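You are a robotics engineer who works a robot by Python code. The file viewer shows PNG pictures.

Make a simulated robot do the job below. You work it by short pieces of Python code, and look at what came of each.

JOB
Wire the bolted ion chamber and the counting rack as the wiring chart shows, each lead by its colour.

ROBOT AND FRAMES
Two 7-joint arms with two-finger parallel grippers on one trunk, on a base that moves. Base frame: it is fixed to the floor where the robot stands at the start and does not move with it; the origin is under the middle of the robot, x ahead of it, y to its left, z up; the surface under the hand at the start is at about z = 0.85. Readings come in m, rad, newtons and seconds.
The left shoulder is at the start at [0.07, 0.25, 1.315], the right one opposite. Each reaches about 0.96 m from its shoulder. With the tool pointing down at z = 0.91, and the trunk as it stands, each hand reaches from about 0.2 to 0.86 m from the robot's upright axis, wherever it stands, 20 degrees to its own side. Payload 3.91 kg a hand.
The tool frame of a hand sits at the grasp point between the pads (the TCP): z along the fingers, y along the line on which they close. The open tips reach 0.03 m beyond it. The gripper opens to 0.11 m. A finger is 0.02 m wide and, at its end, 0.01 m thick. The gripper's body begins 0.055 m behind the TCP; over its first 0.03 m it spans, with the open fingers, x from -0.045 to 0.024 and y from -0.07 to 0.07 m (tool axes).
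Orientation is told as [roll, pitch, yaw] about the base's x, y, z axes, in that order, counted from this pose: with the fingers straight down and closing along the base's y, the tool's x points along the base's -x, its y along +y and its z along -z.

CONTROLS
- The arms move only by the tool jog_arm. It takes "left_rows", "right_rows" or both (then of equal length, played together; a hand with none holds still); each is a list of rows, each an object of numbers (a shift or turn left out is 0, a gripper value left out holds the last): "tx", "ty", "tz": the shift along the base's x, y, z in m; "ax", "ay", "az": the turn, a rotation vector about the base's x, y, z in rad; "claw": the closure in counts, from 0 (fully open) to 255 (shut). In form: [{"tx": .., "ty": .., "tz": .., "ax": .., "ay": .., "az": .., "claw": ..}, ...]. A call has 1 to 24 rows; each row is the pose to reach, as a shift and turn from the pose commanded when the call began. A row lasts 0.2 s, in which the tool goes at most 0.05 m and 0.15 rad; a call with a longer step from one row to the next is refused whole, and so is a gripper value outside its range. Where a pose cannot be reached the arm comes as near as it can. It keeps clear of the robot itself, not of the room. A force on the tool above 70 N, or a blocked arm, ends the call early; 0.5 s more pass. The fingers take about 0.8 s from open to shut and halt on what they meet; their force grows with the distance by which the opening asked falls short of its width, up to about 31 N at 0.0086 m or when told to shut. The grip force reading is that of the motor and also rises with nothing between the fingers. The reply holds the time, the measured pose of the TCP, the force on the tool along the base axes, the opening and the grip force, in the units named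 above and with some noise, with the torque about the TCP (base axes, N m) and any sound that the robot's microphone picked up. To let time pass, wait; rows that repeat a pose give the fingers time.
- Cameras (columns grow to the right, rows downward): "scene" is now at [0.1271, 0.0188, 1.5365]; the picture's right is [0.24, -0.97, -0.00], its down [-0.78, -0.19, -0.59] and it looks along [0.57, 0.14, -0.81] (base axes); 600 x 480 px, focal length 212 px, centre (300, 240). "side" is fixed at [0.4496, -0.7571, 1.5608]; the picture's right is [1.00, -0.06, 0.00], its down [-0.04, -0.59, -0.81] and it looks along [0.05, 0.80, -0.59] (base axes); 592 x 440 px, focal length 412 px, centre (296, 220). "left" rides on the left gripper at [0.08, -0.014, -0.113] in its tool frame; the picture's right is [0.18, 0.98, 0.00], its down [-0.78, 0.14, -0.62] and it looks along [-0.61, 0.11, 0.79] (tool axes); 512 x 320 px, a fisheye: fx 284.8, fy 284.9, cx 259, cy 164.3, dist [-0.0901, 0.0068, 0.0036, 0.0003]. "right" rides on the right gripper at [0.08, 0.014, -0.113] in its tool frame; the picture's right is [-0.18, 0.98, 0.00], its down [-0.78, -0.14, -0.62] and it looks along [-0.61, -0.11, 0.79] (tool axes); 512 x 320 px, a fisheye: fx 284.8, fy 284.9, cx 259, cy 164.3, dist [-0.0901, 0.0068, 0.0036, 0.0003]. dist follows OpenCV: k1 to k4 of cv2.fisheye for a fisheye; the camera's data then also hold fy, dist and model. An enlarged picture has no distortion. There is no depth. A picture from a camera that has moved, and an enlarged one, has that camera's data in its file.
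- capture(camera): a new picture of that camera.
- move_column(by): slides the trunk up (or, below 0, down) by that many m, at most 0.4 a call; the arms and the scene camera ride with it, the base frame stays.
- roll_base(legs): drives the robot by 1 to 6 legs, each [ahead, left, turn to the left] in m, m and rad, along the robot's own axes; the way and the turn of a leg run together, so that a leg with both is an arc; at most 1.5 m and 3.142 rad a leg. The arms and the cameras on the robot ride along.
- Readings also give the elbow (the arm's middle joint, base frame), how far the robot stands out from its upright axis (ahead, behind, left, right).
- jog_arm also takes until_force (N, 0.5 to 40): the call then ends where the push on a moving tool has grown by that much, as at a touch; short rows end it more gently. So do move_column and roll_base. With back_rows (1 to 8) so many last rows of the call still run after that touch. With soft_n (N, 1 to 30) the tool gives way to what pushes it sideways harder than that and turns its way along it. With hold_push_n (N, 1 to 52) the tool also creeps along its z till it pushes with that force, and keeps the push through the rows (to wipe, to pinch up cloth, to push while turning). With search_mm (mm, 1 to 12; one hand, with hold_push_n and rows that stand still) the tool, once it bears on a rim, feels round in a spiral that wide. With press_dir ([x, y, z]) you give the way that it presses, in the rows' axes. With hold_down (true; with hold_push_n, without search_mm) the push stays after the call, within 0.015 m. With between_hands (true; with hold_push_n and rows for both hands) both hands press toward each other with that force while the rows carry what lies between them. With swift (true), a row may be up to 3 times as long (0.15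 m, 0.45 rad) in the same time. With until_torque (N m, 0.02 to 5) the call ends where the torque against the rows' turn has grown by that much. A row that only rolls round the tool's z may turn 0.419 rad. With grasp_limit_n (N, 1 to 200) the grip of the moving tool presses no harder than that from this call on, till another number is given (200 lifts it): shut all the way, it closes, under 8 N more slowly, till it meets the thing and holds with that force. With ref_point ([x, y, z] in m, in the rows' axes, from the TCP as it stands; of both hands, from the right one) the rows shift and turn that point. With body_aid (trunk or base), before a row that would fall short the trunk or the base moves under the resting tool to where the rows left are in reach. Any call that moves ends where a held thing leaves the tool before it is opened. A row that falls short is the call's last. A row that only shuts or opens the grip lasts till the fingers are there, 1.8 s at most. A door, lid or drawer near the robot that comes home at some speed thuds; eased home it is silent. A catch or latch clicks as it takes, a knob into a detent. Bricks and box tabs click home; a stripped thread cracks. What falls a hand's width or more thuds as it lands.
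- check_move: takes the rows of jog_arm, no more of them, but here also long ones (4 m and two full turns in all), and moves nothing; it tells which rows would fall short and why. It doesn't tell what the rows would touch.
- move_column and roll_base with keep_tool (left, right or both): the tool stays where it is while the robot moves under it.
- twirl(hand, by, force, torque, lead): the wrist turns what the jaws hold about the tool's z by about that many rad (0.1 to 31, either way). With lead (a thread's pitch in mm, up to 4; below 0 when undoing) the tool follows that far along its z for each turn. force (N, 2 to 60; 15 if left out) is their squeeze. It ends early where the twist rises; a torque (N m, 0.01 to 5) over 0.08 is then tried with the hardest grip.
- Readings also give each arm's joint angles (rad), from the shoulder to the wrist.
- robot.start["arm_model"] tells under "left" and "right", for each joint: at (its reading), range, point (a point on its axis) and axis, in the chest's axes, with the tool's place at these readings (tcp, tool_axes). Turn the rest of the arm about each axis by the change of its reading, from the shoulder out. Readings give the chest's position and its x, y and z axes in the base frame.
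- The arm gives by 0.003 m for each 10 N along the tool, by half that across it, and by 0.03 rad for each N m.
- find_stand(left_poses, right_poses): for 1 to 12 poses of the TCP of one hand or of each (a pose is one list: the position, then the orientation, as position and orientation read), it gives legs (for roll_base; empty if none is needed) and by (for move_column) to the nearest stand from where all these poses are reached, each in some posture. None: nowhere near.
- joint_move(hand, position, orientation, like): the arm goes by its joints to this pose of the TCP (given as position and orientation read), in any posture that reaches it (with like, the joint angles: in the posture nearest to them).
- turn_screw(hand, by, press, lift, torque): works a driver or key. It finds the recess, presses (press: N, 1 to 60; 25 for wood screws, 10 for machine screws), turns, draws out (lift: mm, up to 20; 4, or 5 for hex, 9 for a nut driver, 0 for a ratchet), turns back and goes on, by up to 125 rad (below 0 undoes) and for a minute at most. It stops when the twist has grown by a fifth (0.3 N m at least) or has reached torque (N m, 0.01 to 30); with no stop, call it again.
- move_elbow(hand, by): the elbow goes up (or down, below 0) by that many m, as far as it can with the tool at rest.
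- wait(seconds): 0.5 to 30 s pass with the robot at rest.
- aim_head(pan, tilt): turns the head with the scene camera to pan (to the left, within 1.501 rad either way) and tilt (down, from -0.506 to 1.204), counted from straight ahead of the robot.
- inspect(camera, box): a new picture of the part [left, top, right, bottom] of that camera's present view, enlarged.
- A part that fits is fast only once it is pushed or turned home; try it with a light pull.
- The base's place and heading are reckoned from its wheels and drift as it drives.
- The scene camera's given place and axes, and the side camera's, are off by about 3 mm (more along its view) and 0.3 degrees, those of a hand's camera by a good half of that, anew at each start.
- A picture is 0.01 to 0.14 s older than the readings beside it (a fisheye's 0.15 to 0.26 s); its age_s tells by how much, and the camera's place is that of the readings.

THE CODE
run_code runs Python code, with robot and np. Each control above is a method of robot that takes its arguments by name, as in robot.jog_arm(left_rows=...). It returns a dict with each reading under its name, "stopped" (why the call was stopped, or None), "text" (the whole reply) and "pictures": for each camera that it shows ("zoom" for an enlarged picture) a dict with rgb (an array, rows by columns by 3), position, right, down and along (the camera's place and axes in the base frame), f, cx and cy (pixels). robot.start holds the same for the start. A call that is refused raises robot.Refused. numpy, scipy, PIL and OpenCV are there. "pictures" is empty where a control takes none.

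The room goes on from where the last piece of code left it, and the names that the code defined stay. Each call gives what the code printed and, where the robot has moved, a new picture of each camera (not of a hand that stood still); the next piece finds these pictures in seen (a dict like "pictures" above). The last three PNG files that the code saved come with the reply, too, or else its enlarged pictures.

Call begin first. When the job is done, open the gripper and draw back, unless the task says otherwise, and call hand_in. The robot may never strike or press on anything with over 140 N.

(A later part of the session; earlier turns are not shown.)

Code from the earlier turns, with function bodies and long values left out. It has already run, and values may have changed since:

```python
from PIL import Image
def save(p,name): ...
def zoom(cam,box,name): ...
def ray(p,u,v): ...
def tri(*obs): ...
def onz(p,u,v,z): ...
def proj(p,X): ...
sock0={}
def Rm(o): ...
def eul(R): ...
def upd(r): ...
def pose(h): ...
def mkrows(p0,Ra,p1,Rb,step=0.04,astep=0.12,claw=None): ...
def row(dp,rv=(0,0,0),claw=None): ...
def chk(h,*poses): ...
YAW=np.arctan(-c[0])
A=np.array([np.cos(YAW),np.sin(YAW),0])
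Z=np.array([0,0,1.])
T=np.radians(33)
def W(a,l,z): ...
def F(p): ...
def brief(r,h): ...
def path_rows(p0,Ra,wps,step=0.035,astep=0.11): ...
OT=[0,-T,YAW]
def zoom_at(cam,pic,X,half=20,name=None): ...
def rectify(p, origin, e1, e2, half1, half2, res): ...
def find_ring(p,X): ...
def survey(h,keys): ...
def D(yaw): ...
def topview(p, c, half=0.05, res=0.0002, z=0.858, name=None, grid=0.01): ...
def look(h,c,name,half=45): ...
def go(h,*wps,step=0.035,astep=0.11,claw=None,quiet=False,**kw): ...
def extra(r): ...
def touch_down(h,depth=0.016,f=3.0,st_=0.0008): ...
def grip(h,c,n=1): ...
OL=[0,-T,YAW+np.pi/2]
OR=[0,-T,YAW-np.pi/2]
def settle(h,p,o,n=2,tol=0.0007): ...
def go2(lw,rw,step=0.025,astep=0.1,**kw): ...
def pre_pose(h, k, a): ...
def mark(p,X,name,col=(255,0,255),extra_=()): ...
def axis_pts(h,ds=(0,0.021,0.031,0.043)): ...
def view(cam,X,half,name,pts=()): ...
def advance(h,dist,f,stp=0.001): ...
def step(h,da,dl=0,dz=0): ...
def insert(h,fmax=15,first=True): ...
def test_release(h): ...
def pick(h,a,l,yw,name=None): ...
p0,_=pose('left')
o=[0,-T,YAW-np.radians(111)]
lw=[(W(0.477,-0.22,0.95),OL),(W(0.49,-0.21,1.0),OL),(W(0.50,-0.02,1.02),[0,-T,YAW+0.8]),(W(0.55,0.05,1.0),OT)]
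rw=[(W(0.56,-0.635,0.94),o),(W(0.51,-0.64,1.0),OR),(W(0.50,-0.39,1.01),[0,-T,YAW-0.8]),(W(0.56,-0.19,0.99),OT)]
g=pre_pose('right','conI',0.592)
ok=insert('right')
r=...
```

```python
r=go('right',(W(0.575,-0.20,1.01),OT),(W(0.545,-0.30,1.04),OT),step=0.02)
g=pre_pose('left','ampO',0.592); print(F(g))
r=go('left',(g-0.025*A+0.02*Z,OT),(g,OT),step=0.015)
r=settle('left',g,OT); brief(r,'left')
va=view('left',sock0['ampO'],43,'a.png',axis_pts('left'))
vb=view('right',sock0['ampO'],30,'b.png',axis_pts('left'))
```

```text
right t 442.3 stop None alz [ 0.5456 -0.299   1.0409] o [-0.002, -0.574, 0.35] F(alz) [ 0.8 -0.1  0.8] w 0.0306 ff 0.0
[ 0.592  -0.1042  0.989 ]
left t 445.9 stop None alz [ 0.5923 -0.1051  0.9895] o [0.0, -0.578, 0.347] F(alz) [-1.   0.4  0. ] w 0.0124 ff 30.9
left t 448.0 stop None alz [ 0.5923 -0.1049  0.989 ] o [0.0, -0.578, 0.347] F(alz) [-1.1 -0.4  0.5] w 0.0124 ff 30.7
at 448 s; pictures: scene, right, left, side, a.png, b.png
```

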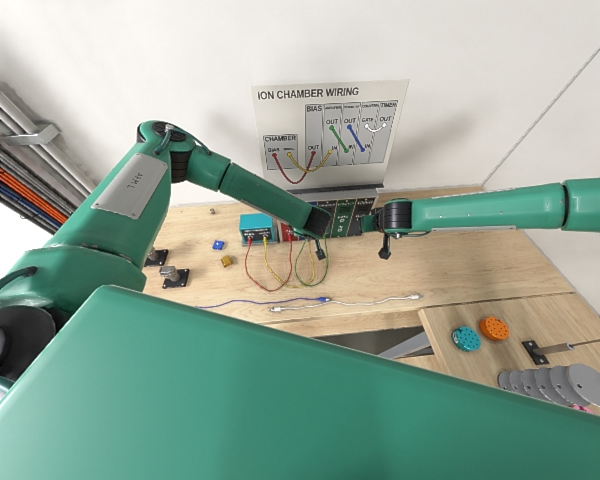

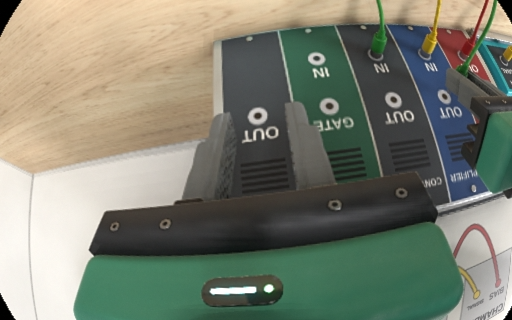

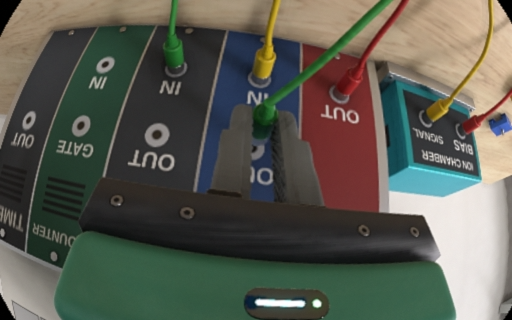

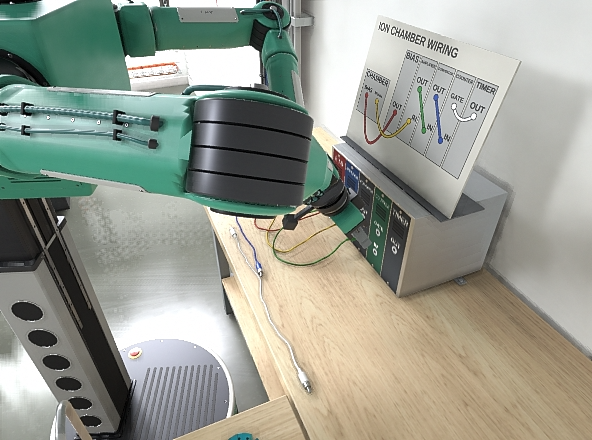

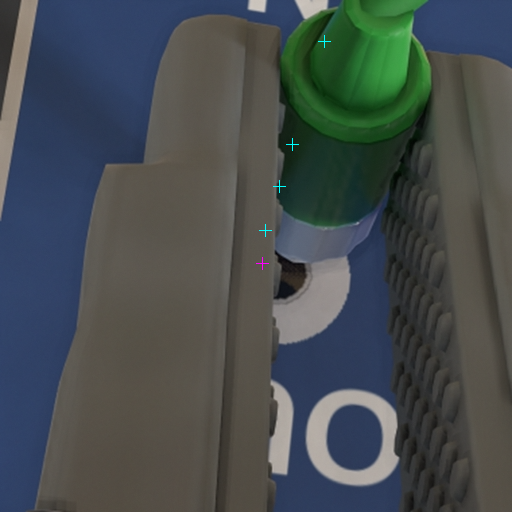

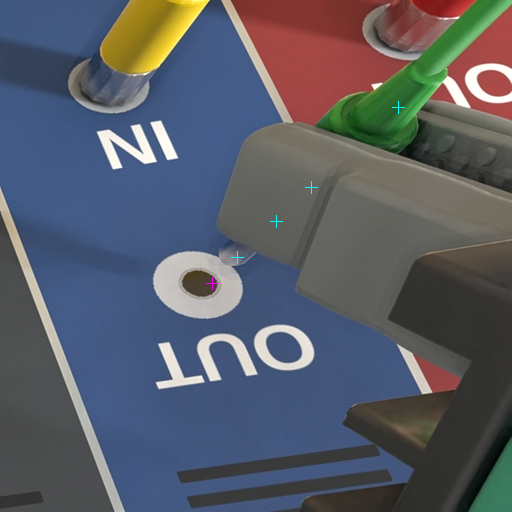

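```python
r,f=step('left',0.001,-0.0007,0.0)
ok=insert('left')
va=view('left',sock0['ampO'],43,'a.png')
if ok:
    r=test_release('left')
    vb=view('right',sock0['ampO'],25,'b.png')
```

```text
left alz [ 0.5936 -0.1047  0.9887] F [-0.1 -0.3  0.5] tq [0.02, -0.02, -0.02] w 0.0124 []
left t 451.2 stop stopped in row 9 (left hand): the force on the tool changed by as much as was asked; the commanded pose now lies on the row's line, as far along as the tool got alz [ 0.602  -0.1054  0.9889] o [-0.001, -0.579, 0.347] F(alz) [-0.6  1.2 -0.2] w 0.0124 ff 30.9
["left joints allow a turn about the tool's z of: [2.094, -4.712]", "stopped in row 9 (left hand): the force on the tool changed by as much as was asked; the commanded pose now lies on the row's line, as far along as the tool got"]
left alz [ 0.6025 -0.1052  0.989 ] F [-1.6 -0.4 -0.7] tq [-0.06, 0.0, -0.02] w 0.0124 []
left alz [ 0.6035 -0.105   0.9891] F [-3.  -0.6  1.7] tq [0.01, -0.03, -0.02] w 0.0124 []
left alz [ 0.6045 -0.1063  0.9891] F [-2.9  1.9  0.2] tq [0.02, 0.08, 0.04] w 0.0124 []
left alz [ 0.6048 -0.1062  0.9892] F [-3.6 -0.2  0.4] tq [-0.01, 0.11, 0.03] w 0.0124 []
left alz [ 0.6068 -0.1057  0.9894] F [-4.8  2.8  0.8] tq [0.06, 0.11, 0.03] w 0.0124 []
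left alz [ 0.6061 -0.1058  0.9892] F [-6.8  1.4  0.5] tq [-0.03, 0.14, 0.01] w 0.0124 []
left alz [ 0.6082 -0.1053  0.9895] F [-10.3   1.1   0.7] tq [-0.07, 0.25, 0.01] w 0.0124 []
left alz [ 0.6085 -0.1052  0.9896] F [-11.4   0.3   0.5] tq [-0.05, 0.24, 0.03] w 0.0124 []
left alz [ 0.61   -0.1048  0.9895] F [-9.1  0.4  0.2] tq [-0.05, 0.24, 0.02] w 0.0124 []
left alz [ 0.6122 -0.105   0.9897] F [-9.1  0.8  1.7] tq [-0.01, 0.14, 0.02] w 0.0124 ['heard: snap']
left alz [ 0.612  -0.1045  0.9895] F [-11.5   1.5   0.9] tq [-0.04, 0.22, 0.02] w 0.0124 []
left alz [ 0.612  -0.1043  0.9896] F [-15.    0.3   0.2] tq [-0.04, 0.28, -0.02] w 0.0124 []
left alz [ 0.6121 -0.1044  0.9897] F [-18.5   1.2   2.6] tq [-0.08, 0.3, 0.03] w 0.0124 []
snap True
(0.6120 -12.8) (0.6119 -9.1) (0.6118 -5.1) (0.6118 -5.5) (0.6118 -2.8) (0.6118 -0.6) (0.6117 2.6) (0.6118 -2.7) (0.6119 -6.4) (0.6120 -10.2) (0.6121 -13.1) (0.6119 -8.9) (0.6118 -4.9) (0.6118 -3.1) 
left t 477.7 stop None alz [ 0.6118 -0.1047  0.9893] o [0.002, -0.571, 0.343] F(alz) [0.  0.6 0.4] w 0.0302 ff 0.1
left t 479.0 stop None alz [ 0.5995 -0.1044  1.0194] o [0.002, -0.571, 0.343] F(alz) [ 0.9 -0.3 -0.7] w 0.0302 ff 0.0
at 479 s; pictures: scene, left, side, a.png, b.png
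```

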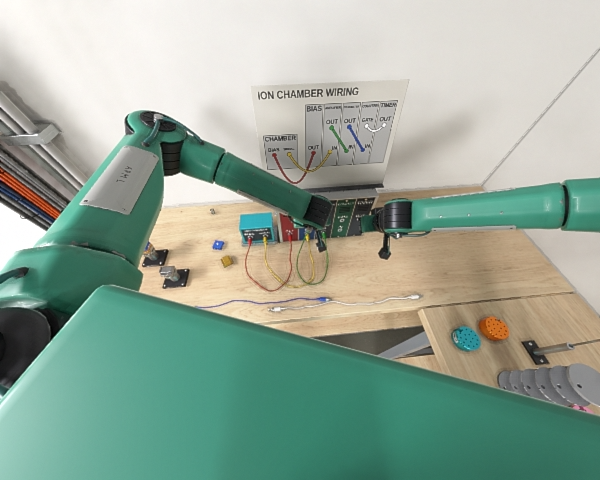

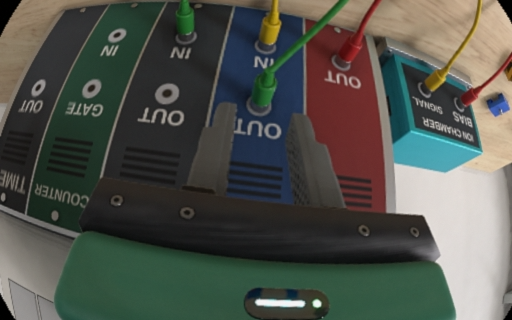

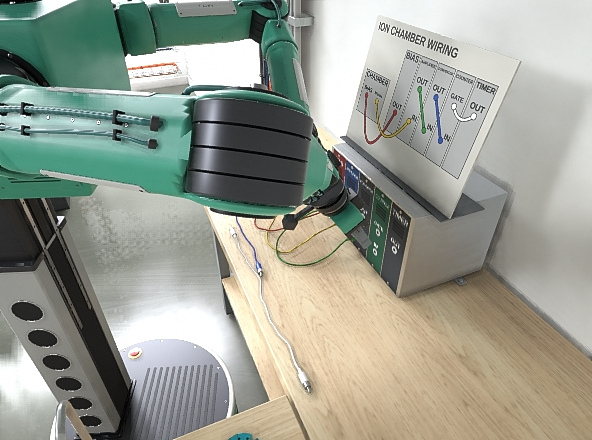

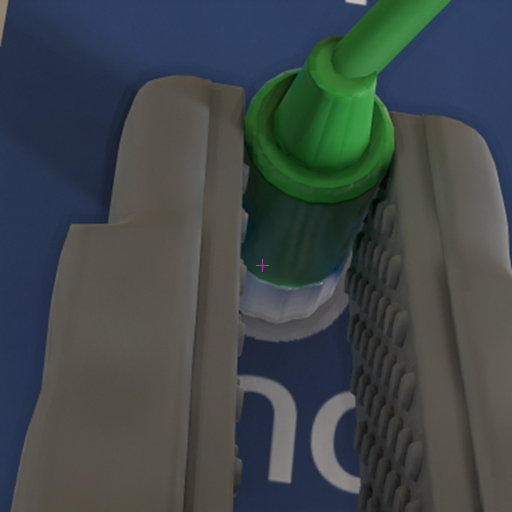

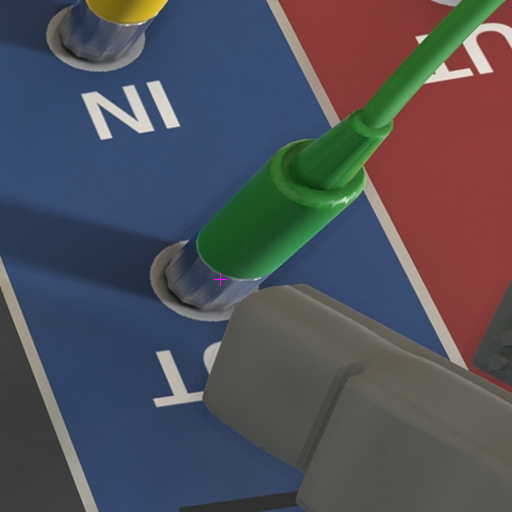

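```python
r=go('left',(W(0.57,-0.09,1.06),OT),(W(0.54,0.0,1.07),OT),step=0.02)
r=go('left',(W(0.50,0.20,1.03),[0,-T,YAW+0.9]),(W(0.42,0.26,1.0),OL))
print(r['left_joint angles'],F(r['left_elbow']))
r=go('right',(W(0.45,-0.40,1.02),[0,-T,YAW-0.8]),(W(0.36,-0.445,0.98),OR),(W(0.36,-0.445,0.94),OR))
print(r['right_joint angles'],F(r['right_elbow']))
robot.wait(seconds=0.5)
pr=look('right',(0.36,-0.455),'a.png')
s2=zoom('scene',[170,220,380,330],'b.png')
```

```text
left t 481.1 stop None alz [ 0.5422 -0.0003  1.0706] o [-0.001, -0.579, 0.345] F(alz) [ 0.1 -0.7 -0.4] w 0.0302 ff 0.1
left t 485.3 stop None alz [0.4185 0.2596 0.999 ] o [-0.003, -0.571, 1.917] F(alz) [-0.5 -0.4  0.5] w 0.0302 ff 0.0
[1.405, 1.155, -2.119, 2.346, -2.091, 1.712, 0.105] [0.4361 0.4893 1.3243]
right t 489.4 stop None alz [ 0.3589 -0.4468  0.9382] o [-0.005, -0.578, -1.224] F(alz) [-0.5  0.5 -0.2] w 0.0306 ff 0.1
[1.414, 0.733, -2.117, 1.965, -2.26, 1.546, -0.454] [ 0.1779 -0.601   1.2969]
at 490 s; pictures: scene, right, left, side, a.png, b.png
```

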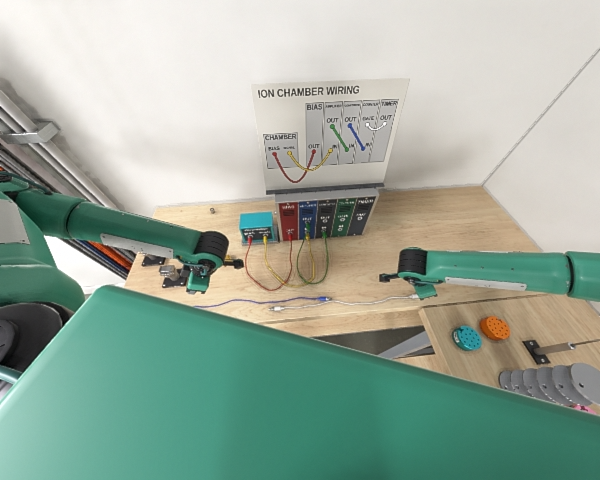

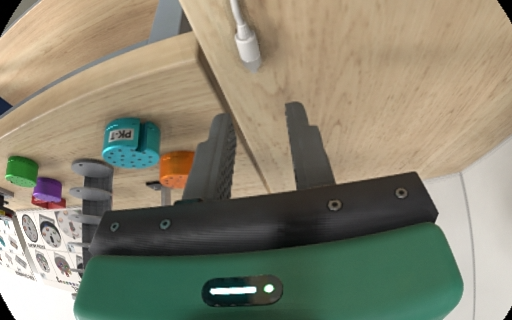

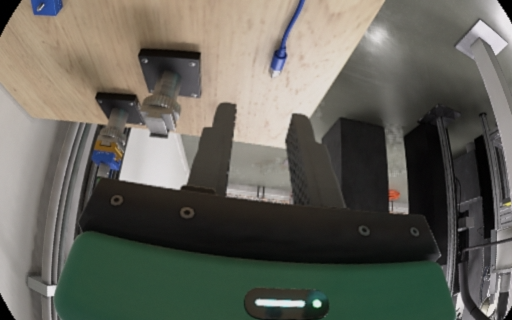

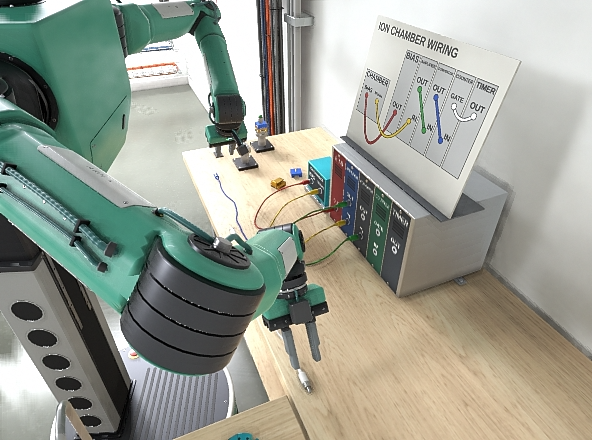

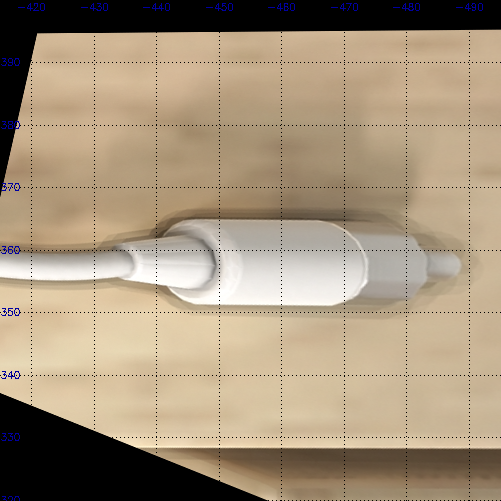

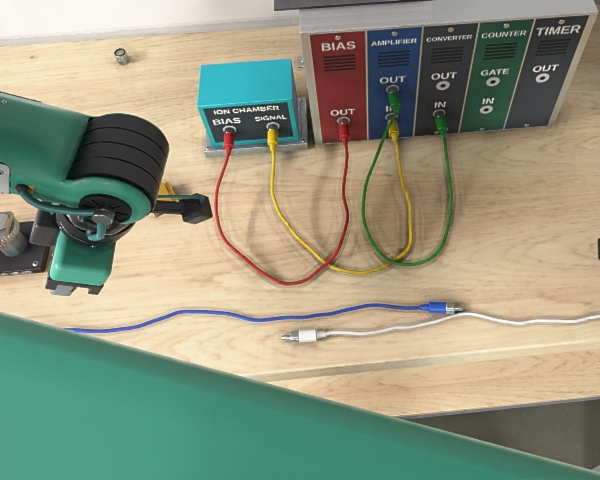

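```python
pr=pick('right',0.358,-0.446,YAW-np.pi/2,'a.png')
r=go('right',(W(0.36,-0.45,0.892),OR),(W(0.368,-0.60,0.892),OR),(W(0.40,-0.695,0.892),OR),(W(0.40,-0.697,0.882),OR),step=0.01)
print(F(r['right_elbow']))
s2=zoom('scene',[270,240,420,340],'b.png')
```

```text
right t 492.1 stop None alz [ 0.3595 -0.4465  0.8891] o [0.006, -0.58, -1.231] F(alz) [ 1.4 -0.4  0. ] w 0.0306 ff 0.1
right t 496.1 stop stopped in row 18 (right hand): the force on the tool changed by as much as was asked; the commanded pose now lies on the row's line, as far along as the tool got alz [ 0.3578 -0.4455  0.881 ] o [0.006, -0.58, -1.229] F(alz) [ 0.  -0.2 -0.2] w 0.0306 ff 0.0
right t 497.3 stop None alz [ 0.3581 -0.4456  0.8805] o [0.004, -0.58, -1.229] F(alz) [-0.5 -0.3  1.4] w 0.0127 ff 31.1
right t 504.9 stop None alz [ 0.4    -0.6977  0.8811] o [-0.008, -0.568, -1.224] F(alz) [ 0.9 -0.4 -0.2] w 0.0127 ff 30.7
[ 0.1235 -0.6255  1.2886]
at 505 s; pictures: scene, right, side, a.png, b.png
```

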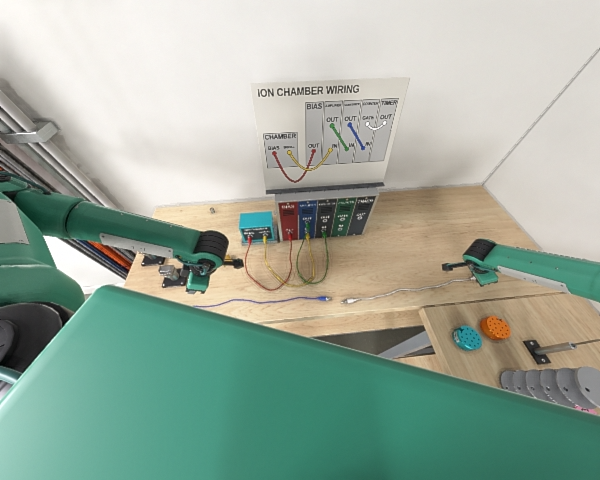

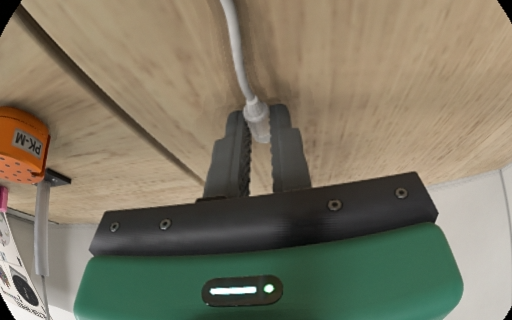

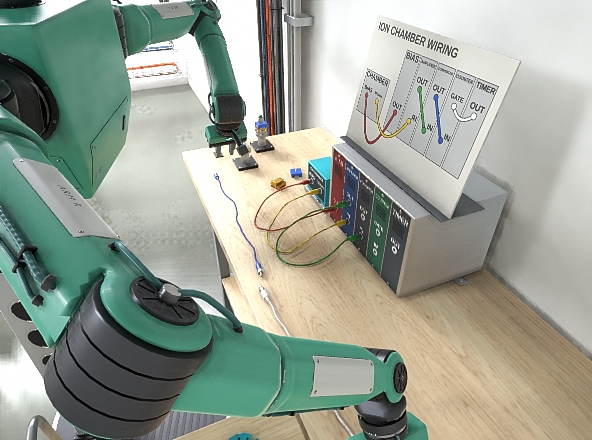

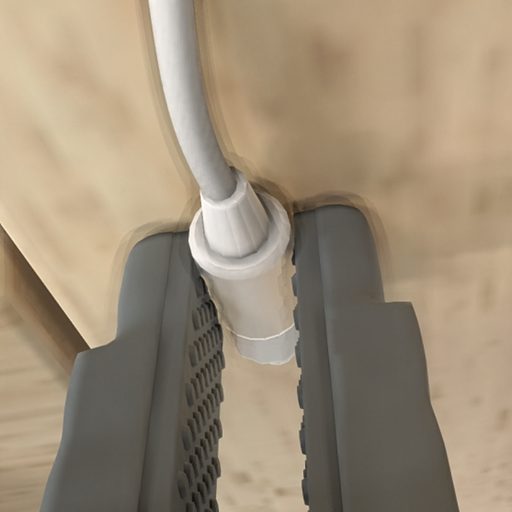

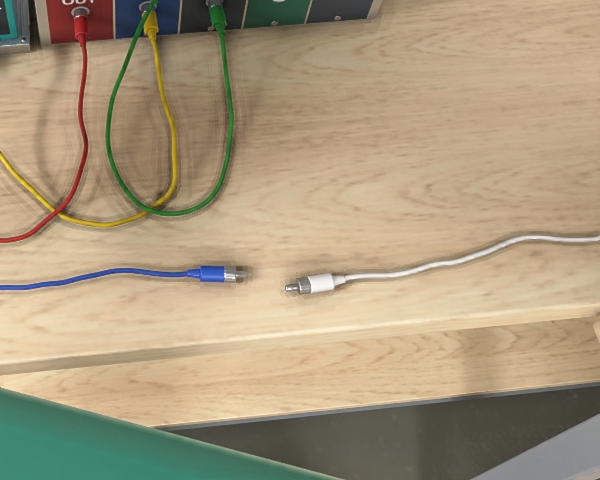

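```python
r=grip('right',185,3)
r=go('right',(W(0.40,-0.69,0.95),OR),(W(0.42,-0.50,1.05),OR)); print(F(r['right_elbow']))
robot.wait(seconds=0.5)
q1=zoom('right',[0,80,200,280],'a.png')
r=go('right',(W(0.40,-0.22,1.08),OR)); print(F(r['right_elbow']))
robot.wait(seconds=0.5)
q2=zoom('right',[20,60,220,260],'b.png')
```

```text
right t 505.9 stop None alz [ 0.3992 -0.6969  0.8795] o [-0.01, -0.568, -1.222] F(alz) [ 0.4 -0.5  0.6] w 0.0304 ff 0.1
right t 508.5 stop None alz [ 0.4222 -0.4984  1.053 ] o [0.005, -0.579, -1.228] F(alz) [ 1.2 -0.8 -0.8] w 0.0304 ff 0.0
[ 0.1618 -0.6169  1.3636]
right t 511.3 stop None alz [ 0.397  -0.2201  1.0787] o [0.005, -0.578, -1.228] F(alz) [ 0.5 -0.6 -0.2] w 0.0304 ff 0.0
[ 0.3307 -0.4517  1.3883]
at 512 s; pictures: scene, right, side, a.png, b.png
```

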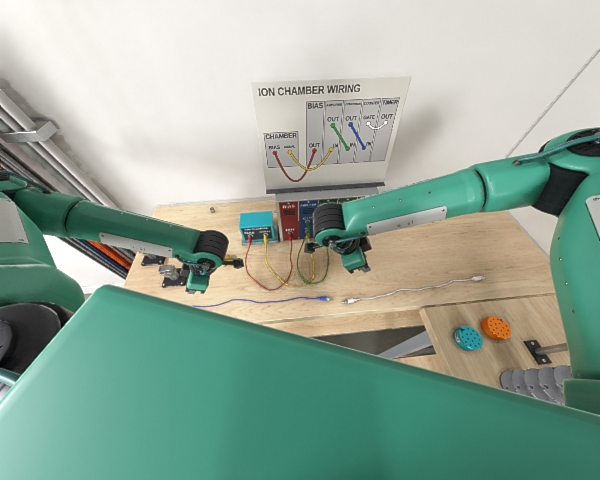

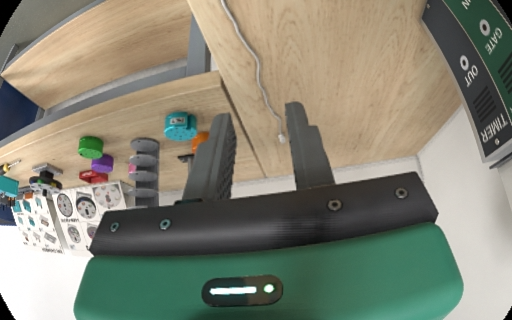

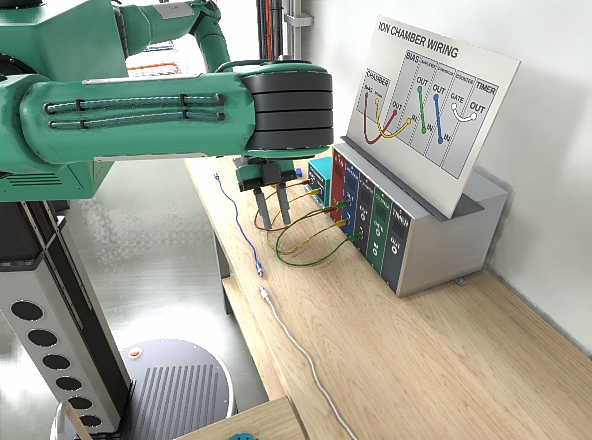

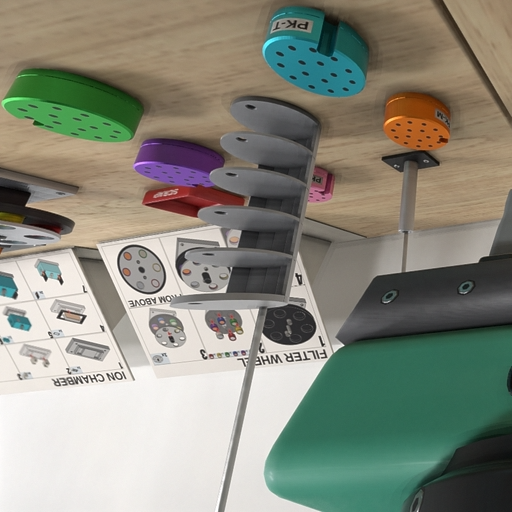

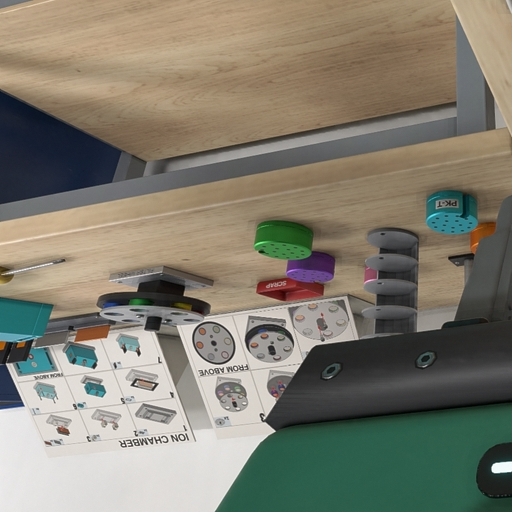

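```python
X,e=tri((q1,275,112),(q2,393,238)); print('base',F(X),e)
r=go('right',(W(0.42,-0.25,1.10),[0,-T,YAW-0.4]))
r=upd(robot.aim_head(pan=-1.0,tilt=0.6))
q3=robot.capture(camera='scene')['pictures']['scene']; save(q3,'a.png')
print(q3['position'],F(r['right_elbow']))
```

```text
base [ 0.0898 -0.616   0.8535] [0.0016193741964563974, 0.001619374196456406]
right t 514.5 stop None alz [ 0.421  -0.2507  1.1018] o [-0.001, -0.569, -0.047] F(alz) [-0.8 -0.4 -1. ] w 0.0304 ff 0.1
[ 0.103  -0.0729  1.6032] [ 0.2639 -0.5227  1.4521]
at 516 s; pictures: scene, right, side, a.png
```

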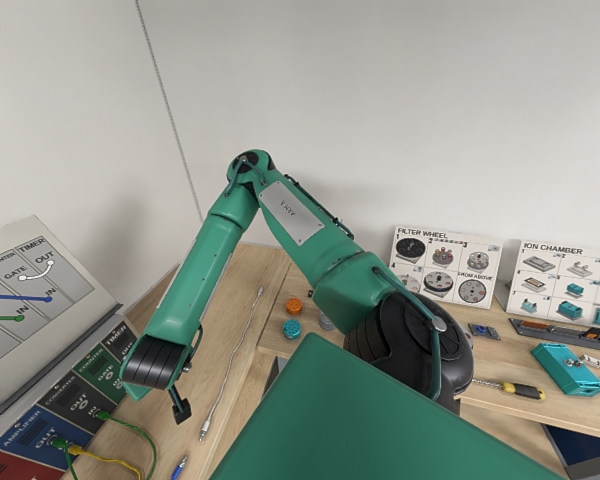

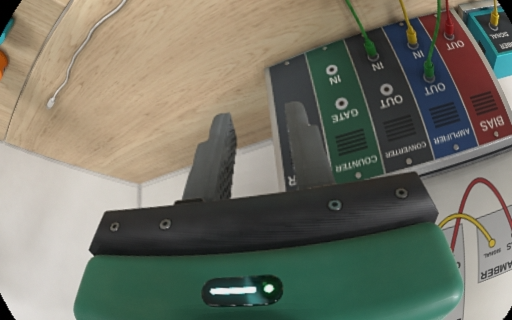

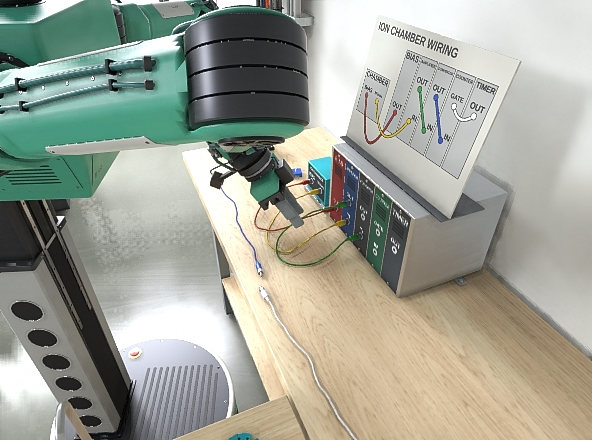

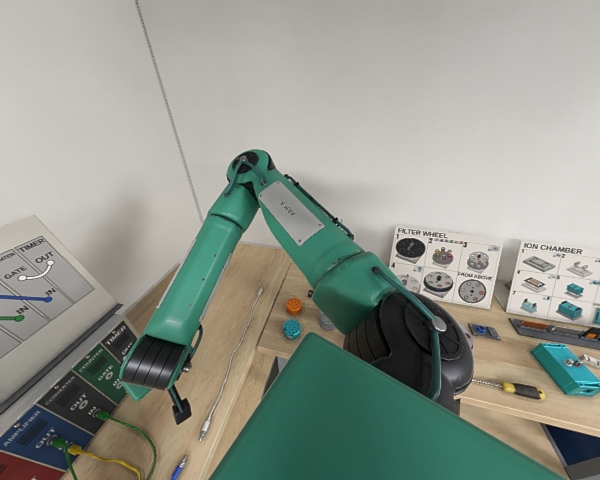

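```python
r=upd(robot.aim_head(pan=0.243,tilt=0.937))
def campose(p,o):
    R=Rm(o); d=dict(robot.start['pictures']['right']); R_s=Rm(robot.start['right_orientation'])
    for k in('right','down','along'): d[k]=R@R_s.T@robot.start['pictures']['right'][k]
    d['position']=p+R@np.array([0.08,0.014,-0.113]); return d
cp=campose(W(0.4786,-0.2712,1.3852),[0.002,-0.578,-1.222])
Xb,e=tri((cp,115,108),(q1,262,307)); print('rod foot',F(Xb),e)
for uv in [(113,199),(158,126)]:
    o_,d_=ray(cp,*uv); tgt=Xb if uv[0]==113 else W(0.157,-0.75,0)
    s=((tgt-o_)[:2]@d_[:2])/(d_[:2]@d_[:2]); print(F(o_+s*d_))
```

```text
rod foot [ 0.0765 -0.65    1.0502] [0.004810791588511957, 0.004810791588511978]
[ 0.087  -0.6582  1.2878]
[ 0.1581 -0.7506  1.0717]
at 518 s; pictures: scene, side
```

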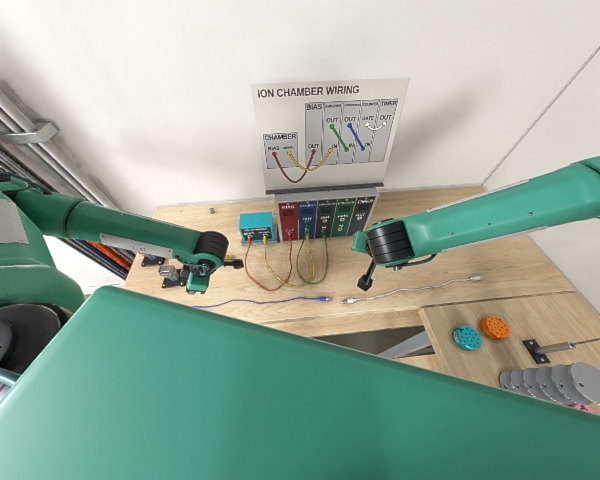

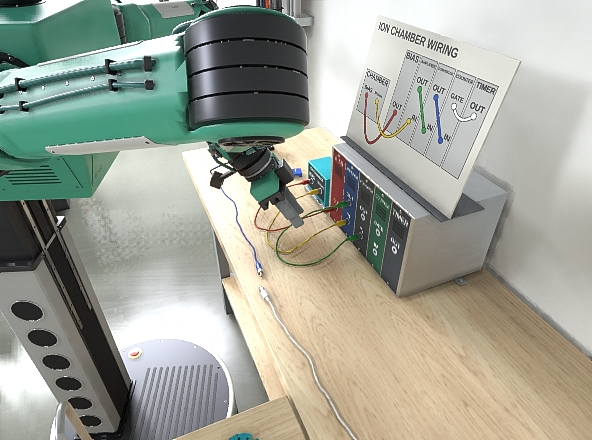

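```python
p_s=robot.start['pictures']['scene']; p_n=robot.capture(camera='scene')['pictures']['scene']
a1=topview(p_s,(0.14,-0.66),half=0.15,res=0.0006,z=0.853,grid=0.05); a2=topview(p_n,(0.14,-0.66),half=0.15,res=0.0006,z=0.853,grid=0.05)
Image.fromarray(np.hstack([a1,a2])).save('a.png')
a1=topview(p_s,(0.09,-0.63),half=0.1,res=0.0004,z=1.05,grid=0.05); a2=topview(p_n,(0.09,-0.63),half=0.1,res=0.0004,z=1.05,grid=0.05)
Image.fromarray(np.hstack([a1,a2])).save('b.png')
```

```text
at 518 s; pictures: a.png, b.png
```

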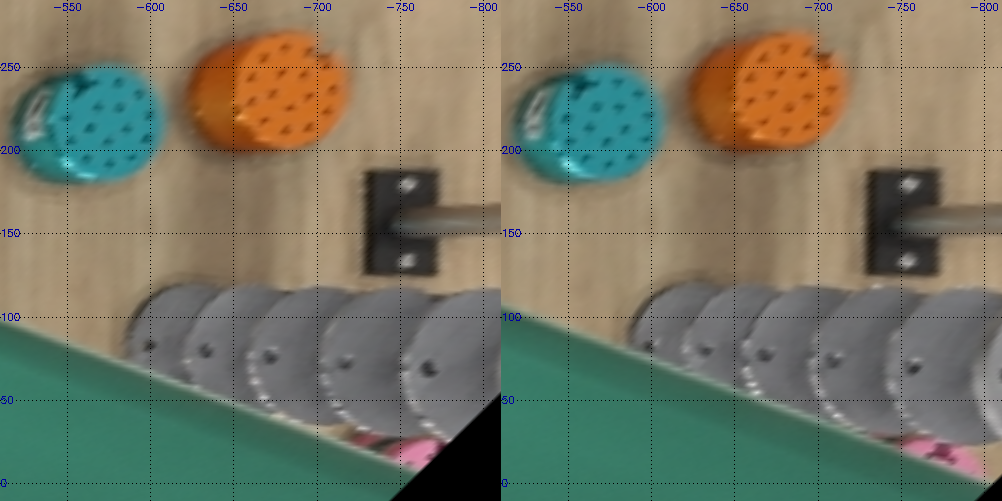

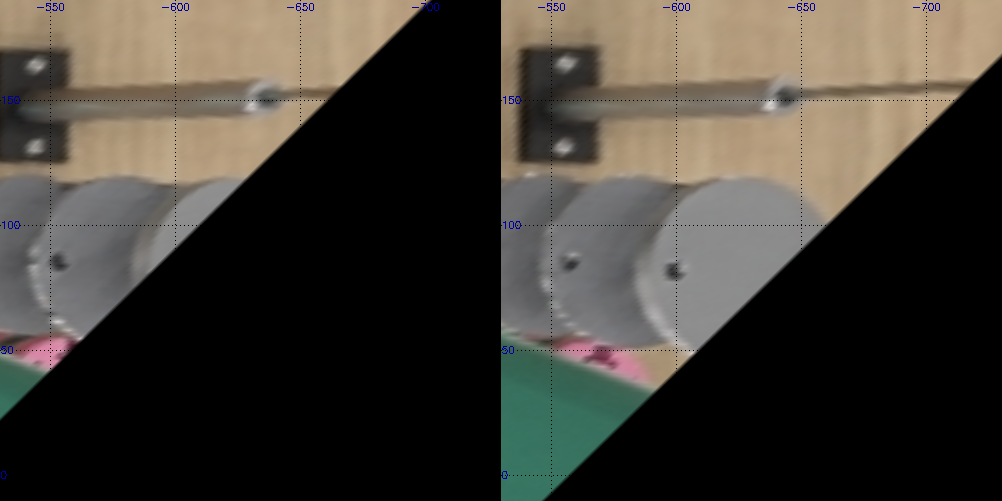

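```python
X1=onz(s2,200,274,0.857); print(F(X1),F(onz(s2,247,274,0.857)))
print(chk('left',(W(0.40,0.335,0.94),OL),(W(0.40,0.34,0.878),OL)))
print(chk('right',(W(0.38,-0.12,1.0),OR),(W(0.38,-0.12,0.878),OR)))
r=go('right',(W(0.39,-0.13,1.02),OR),(W(0.38,-0.12,0.94),OR)); print(F(r['right_elbow']))
r=go('left',(W(0.40,0.33,0.98),OL),(W(0.40,0.335,0.94),OL),step=0.02); print(F(r['left_elbow']))
robot.wait(seconds=0.5)
pl=look('left',(0.40,0.35),'a.png'); pr=look('right',(0.38,-0.135),'b.png')
```

```text
[ 0.3882 -0.1233  0.857 ] [ 0.3839 -0.1639  0.857 ]
every row is in reach
every row is in reach
right t 521.5 stop None alz [ 0.3808 -0.121   0.9382] o [-0.003, -0.579, -1.223] F(alz) [-0.7 -0.3  0.2] w 0.0304 ff 0.1
[ 0.3675 -0.3403  1.2815]
left t 523.4 stop None alz [0.4    0.3349 0.9392] o [0.003, -0.581, 1.913] F(alz) [ 0.6 -0.1 -1.2] w 0.0302 ff 0.1
[0.3781 0.5371 1.3081]
at 524 s; pictures: scene, right, left, side, a.png, b.png
```

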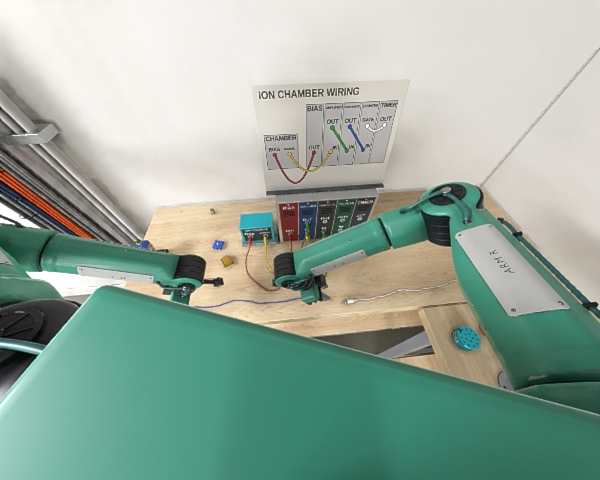

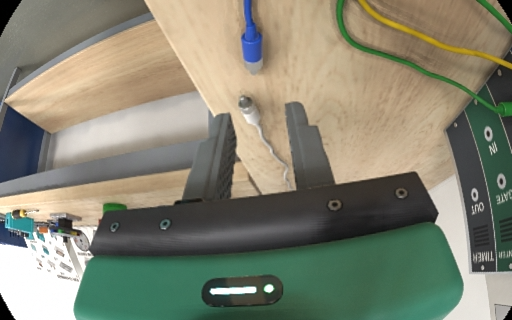

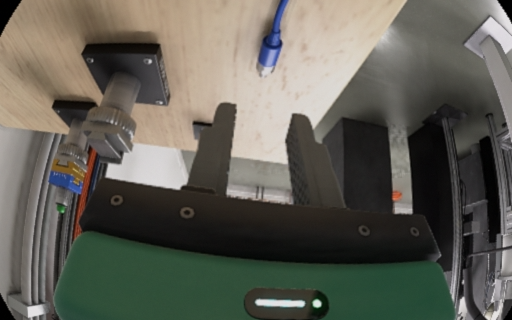

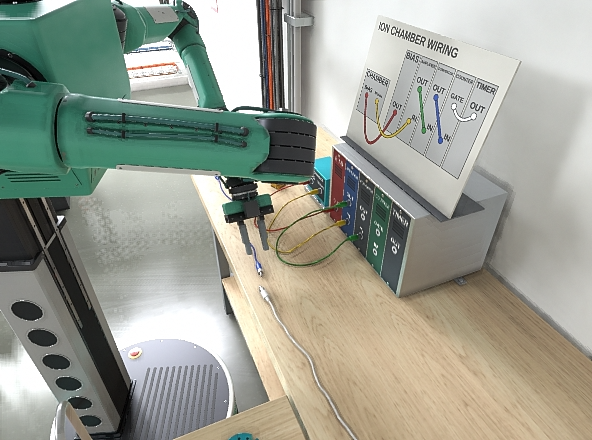

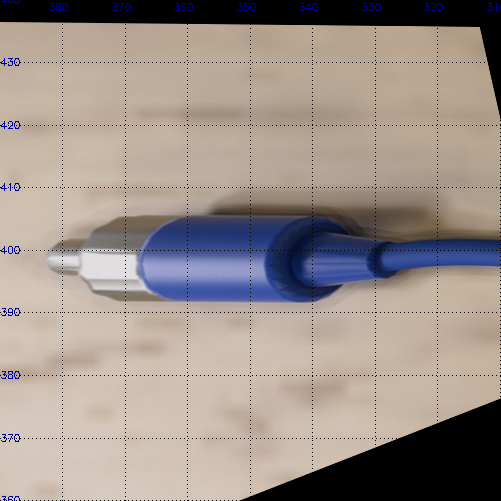

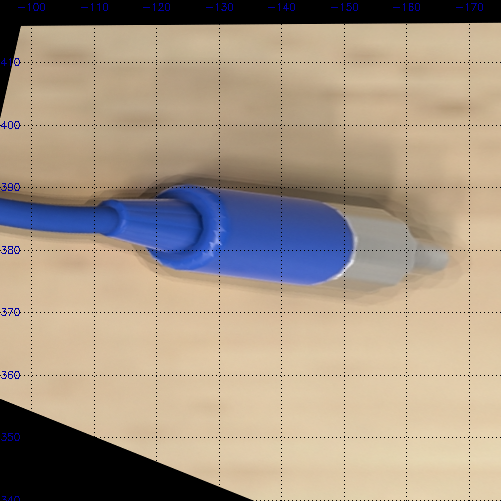

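```python
pl=pick('left',0.3992,0.3395,YAW+np.pi/2,'c.png')
pr=pick('right',0.3838,-0.124,YAW-np.radians(96))
lw=[(W(0.40,0.325,0.95),OL),(W(0.42,0.22,1.01),OL),(W(0.48,0.07,1.04),[0,-T,YAW+0.8]),(W(0.55,-0.02,1.04),OT)]
rw=[(W(0.385,-0.122,0.95),OR),(W(0.41,-0.21,1.01),OR),(W(0.48,-0.29,1.02),[0,-T,YAW-0.8]),(W(0.56,-0.26,0.99),OT)]
r=go2(lw,rw)
assert np.linalg.norm(pose('left')[0]-lw[-1][0])<0.01
g=pre_pose('right','cntI',0.592); print(F(g))
r=go2([(W(0.545,-0.045,1.035),OT)],[(g,OT)],step=0.015)
r=settle('right',g,OT); brief(r,'right'); print(F(r['right_elbow']))
va=view('right',sock0['cntI'],43,'a.png',axis_pts('right'))
vb=view('left',sock0['cntI'],30,'b.png',axis_pts('right'))
```

```text
left t 526.0 stop None alz [0.3989 0.3399 0.891 ] o [-0.008, -0.575, 1.921] F(alz) [ 0.3 -0.   1.1] w 0.0302 ff 0.1
left t 529.9 stop stopped in row 17 (left hand): the force on the tool changed by as much as was asked; the commanded pose now lies on the row's line, as far along as the tool got alz [0.3991 0.3397 0.8812] o [-0.008, -0.575, 1.92] F(alz) [-0.3  1.2  1.4] w 0.0302 ff 0.0
left t 530.9 stop None alz [0.3993 0.3394 0.8812] o [-0.004, -0.575, 1.92] F(alz) [0.4 0.5 0.2] w 0.0127 ff 31.2
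right t 534.4 stop None alz [ 0.3841 -0.1231  0.8897] o [0.002, -0.573, -1.331] F(alz) [-0.6 -0.7  0.8] w 0.0304 ff 0.1
right t 538.5 stop stopped in row 18 (right hand): the force on the tool changed by as much as was asked; the commanded pose now lies on the row's line, as far along as the tool got alz [ 0.3852 -0.123   0.8801] o [0.002, -0.573, -1.331] F(alz) [-0.9  0.1  0. ] w 0.0304 ff 0.0
right t 539.5 stop None alz [ 0.3853 -0.1235  0.8804] o [0.001, -0.572, -1.328] F(alz) [ 0.2 -0.2 -0.5] w 0.0129 ff 31.1
left t 545.8 stop None alz [ 0.5513 -0.0189  1.0396] o [0.0, -0.58, 0.346] F(alz) [0.1 0.1 0.5] w 0.0127 ff 30.8
right t 545.8 stop None alz [ 0.5602 -0.2594  0.9892] o [0.002, -0.576, 0.347] F(alz) [ 1.4 -0.4 -0.3] w 0.0129 ff 31.4
[ 0.592  -0.2403  0.9293]
left t 547.5 stop None alz [ 0.5441 -0.0473  1.0343] o [-0.001, -0.571, 0.348] F(alz) [ 0.1 -0.1 -0.6] w 0.0127 ff 31.4
right t 547.5 stop None alz [ 0.5899 -0.2409  0.9302] o [0.0, -0.576, 0.347] F(alz) [-0.7 -0.1  0.1] w 0.0129 ff 30.5
right t 549.5 stop None alz [ 0.5921 -0.2402  0.9304] o [0.0, -0.576, 0.347] F(alz) [0.8 1.2 0.1] w 0.0129 ff 31.0
[ 0.315  -0.4747  1.3214]
at 550 s; pictures: scene, right, left, side, c.png, a.png, b.png
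```

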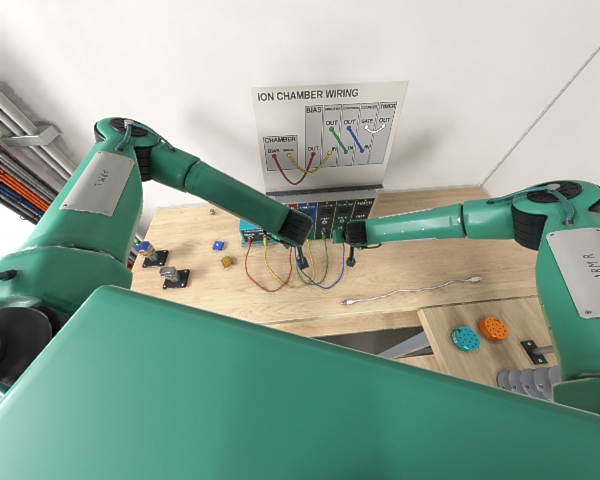

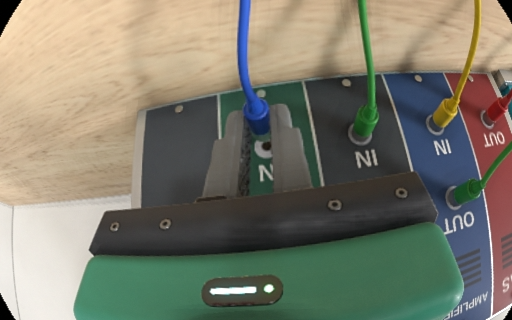

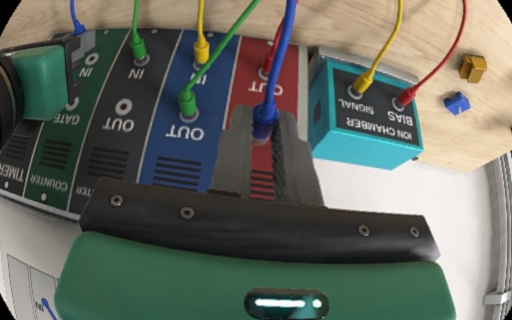

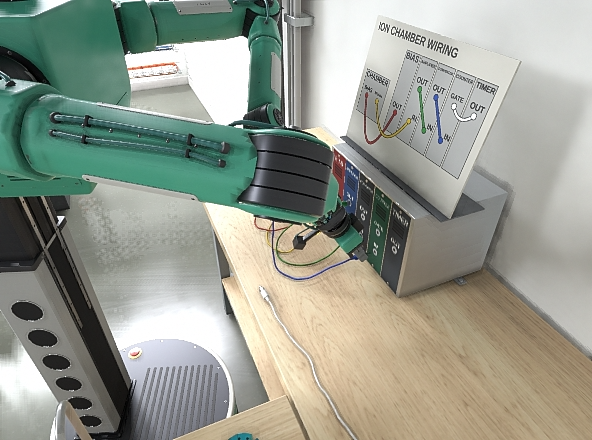

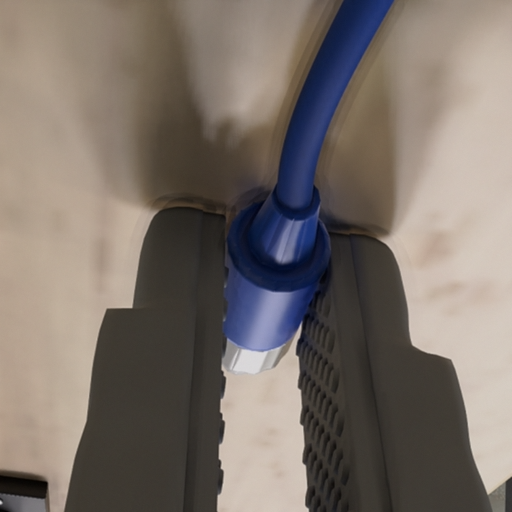

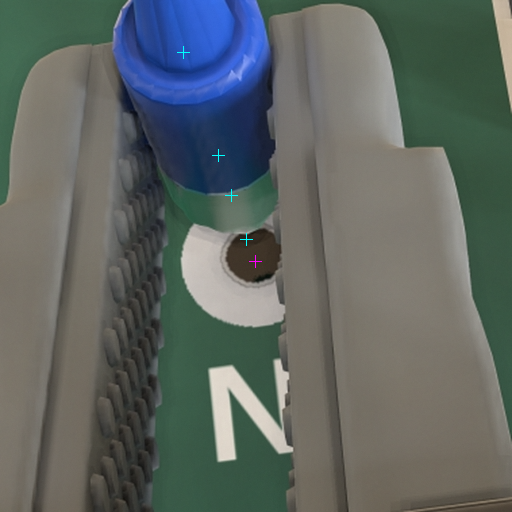

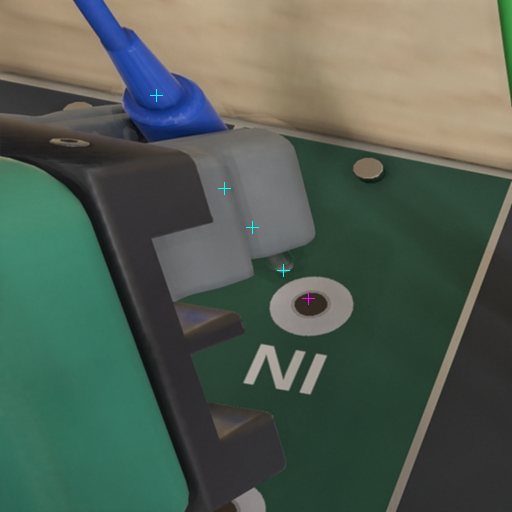

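```python
r,f=step('right',0.001,-0.0003,0.0003)
ok=insert('right')
va=view('right',sock0['cntI'],43,'a.png')
if ok:
    r=test_release('right')
    vb=view('left',sock0['cntI'],25,'b.png')
```

```text
right alz [ 0.591  -0.2388  0.9287] F [ 0.2 -0.3  0.6] tq [0.03, 0.0, 0.04] w 0.0129 []
right t 554.2 stop stopped in row 16 (right hand): the force on the tool changed by as much as was asked; the commanded pose now lies on the row's line, as far along as the tool got alz [ 0.6045 -0.2377  0.9299] o [-0.002, -0.574, 0.346] F(alz) [-1.1  0.4 -1.8] w 0.0129 ff 31.7
["right joints allow a turn about the tool's z of: [5.585, -1.745]", "stopped in row 16 (right hand): the force on the tool changed by as much as was asked; the commanded pose now lies on the row's line, as far along as the tool got"]
right alz [ 0.6047 -0.2382  0.93  ] F [-4.6  0.5 -0.9] tq [0.0, 0.13, 0.03] w 0.0129 []
right alz [ 0.6047 -0.2383  0.93  ] F [-7.2  1.  -0.4] tq [-0.03, 0.15, 0.05] w 0.0129 []
right alz [ 0.6053 -0.2397  0.9287] F [-9.9  1.9  1.2] tq [-0.02, 0.16, 0.1] w 0.0129 []
right alz [ 0.6055 -0.2397  0.9286] F [-13.7   0.4   1.6] tq [-0.09, 0.27, 0.03] w 0.0129 []
right alz [ 0.6097 -0.2401  0.9294] F [-5.1 -1.  -1.5] tq [-0.06, 0.17, -0.06] w 0.0129 []
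right alz [ 0.6097 -0.2401  0.9295] F [-7.1 -1.3 -1.2] tq [-0.1, 0.18, -0.06] w 0.0129 []
right alz [ 0.6112 -0.24    0.9293] F [-10.3  -2.6   1.4] tq [-0.14, 0.13, -0.08] w 0.0129 []
right alz [ 0.6117 -0.2401  0.9294] F [-11.8  -1.8   1.7] tq [-0.15, 0.15, -0.09] w 0.0129 []
right alz [ 0.6158 -0.2407  0.9289] F [-9.2 -1.6 -0.9] tq [-0.15, 0.2, -0.06] w 0.0129 ['heard: snap']
right alz [ 0.6163 -0.2408  0.9292] F [-8.8 -1.3 -1.4] tq [-0.15, 0.18, -0.08] w 0.0129 []
right alz [ 0.6164 -0.2408  0.9292] F [-13.6  -1.9   1. ] tq [-0.13, 0.24, -0.14] w 0.0129 []
right alz [ 0.6164 -0.2408  0.9293] F [-17.7  -2.5   1. ] tq [-0.16, 0.26, -0.08] w 0.0129 []
snap True
(0.6164 -13.5) (0.6164 -9.0) (0.6162 -4.3) (0.6162 -0.7) (0.6162 0.1) (0.6161 -0.1) (0.6161 1.3) (0.6161 2.3) (0.6161 0.9) (0.6162 -3.3) (0.6164 -9.3) (0.6164 -11.0) (0.6164 -8.7) (0.6163 -2.8) 
right t 580.0 stop None alz [ 0.6148 -0.2379  0.9296] o [-0.009, -0.576, 0.353] F(alz) [-0.1  0.1 -0.6] w 0.0306 ff 0.1
right t 581.2 stop None alz [ 0.605  -0.2382  0.9609] o [-0.007, -0.578, 0.353] F(alz) [-0.7  0.8  0.3] w 0.0306 ff 0.0
at 581 s; pictures: scene, right, side, a.png, b.png
```

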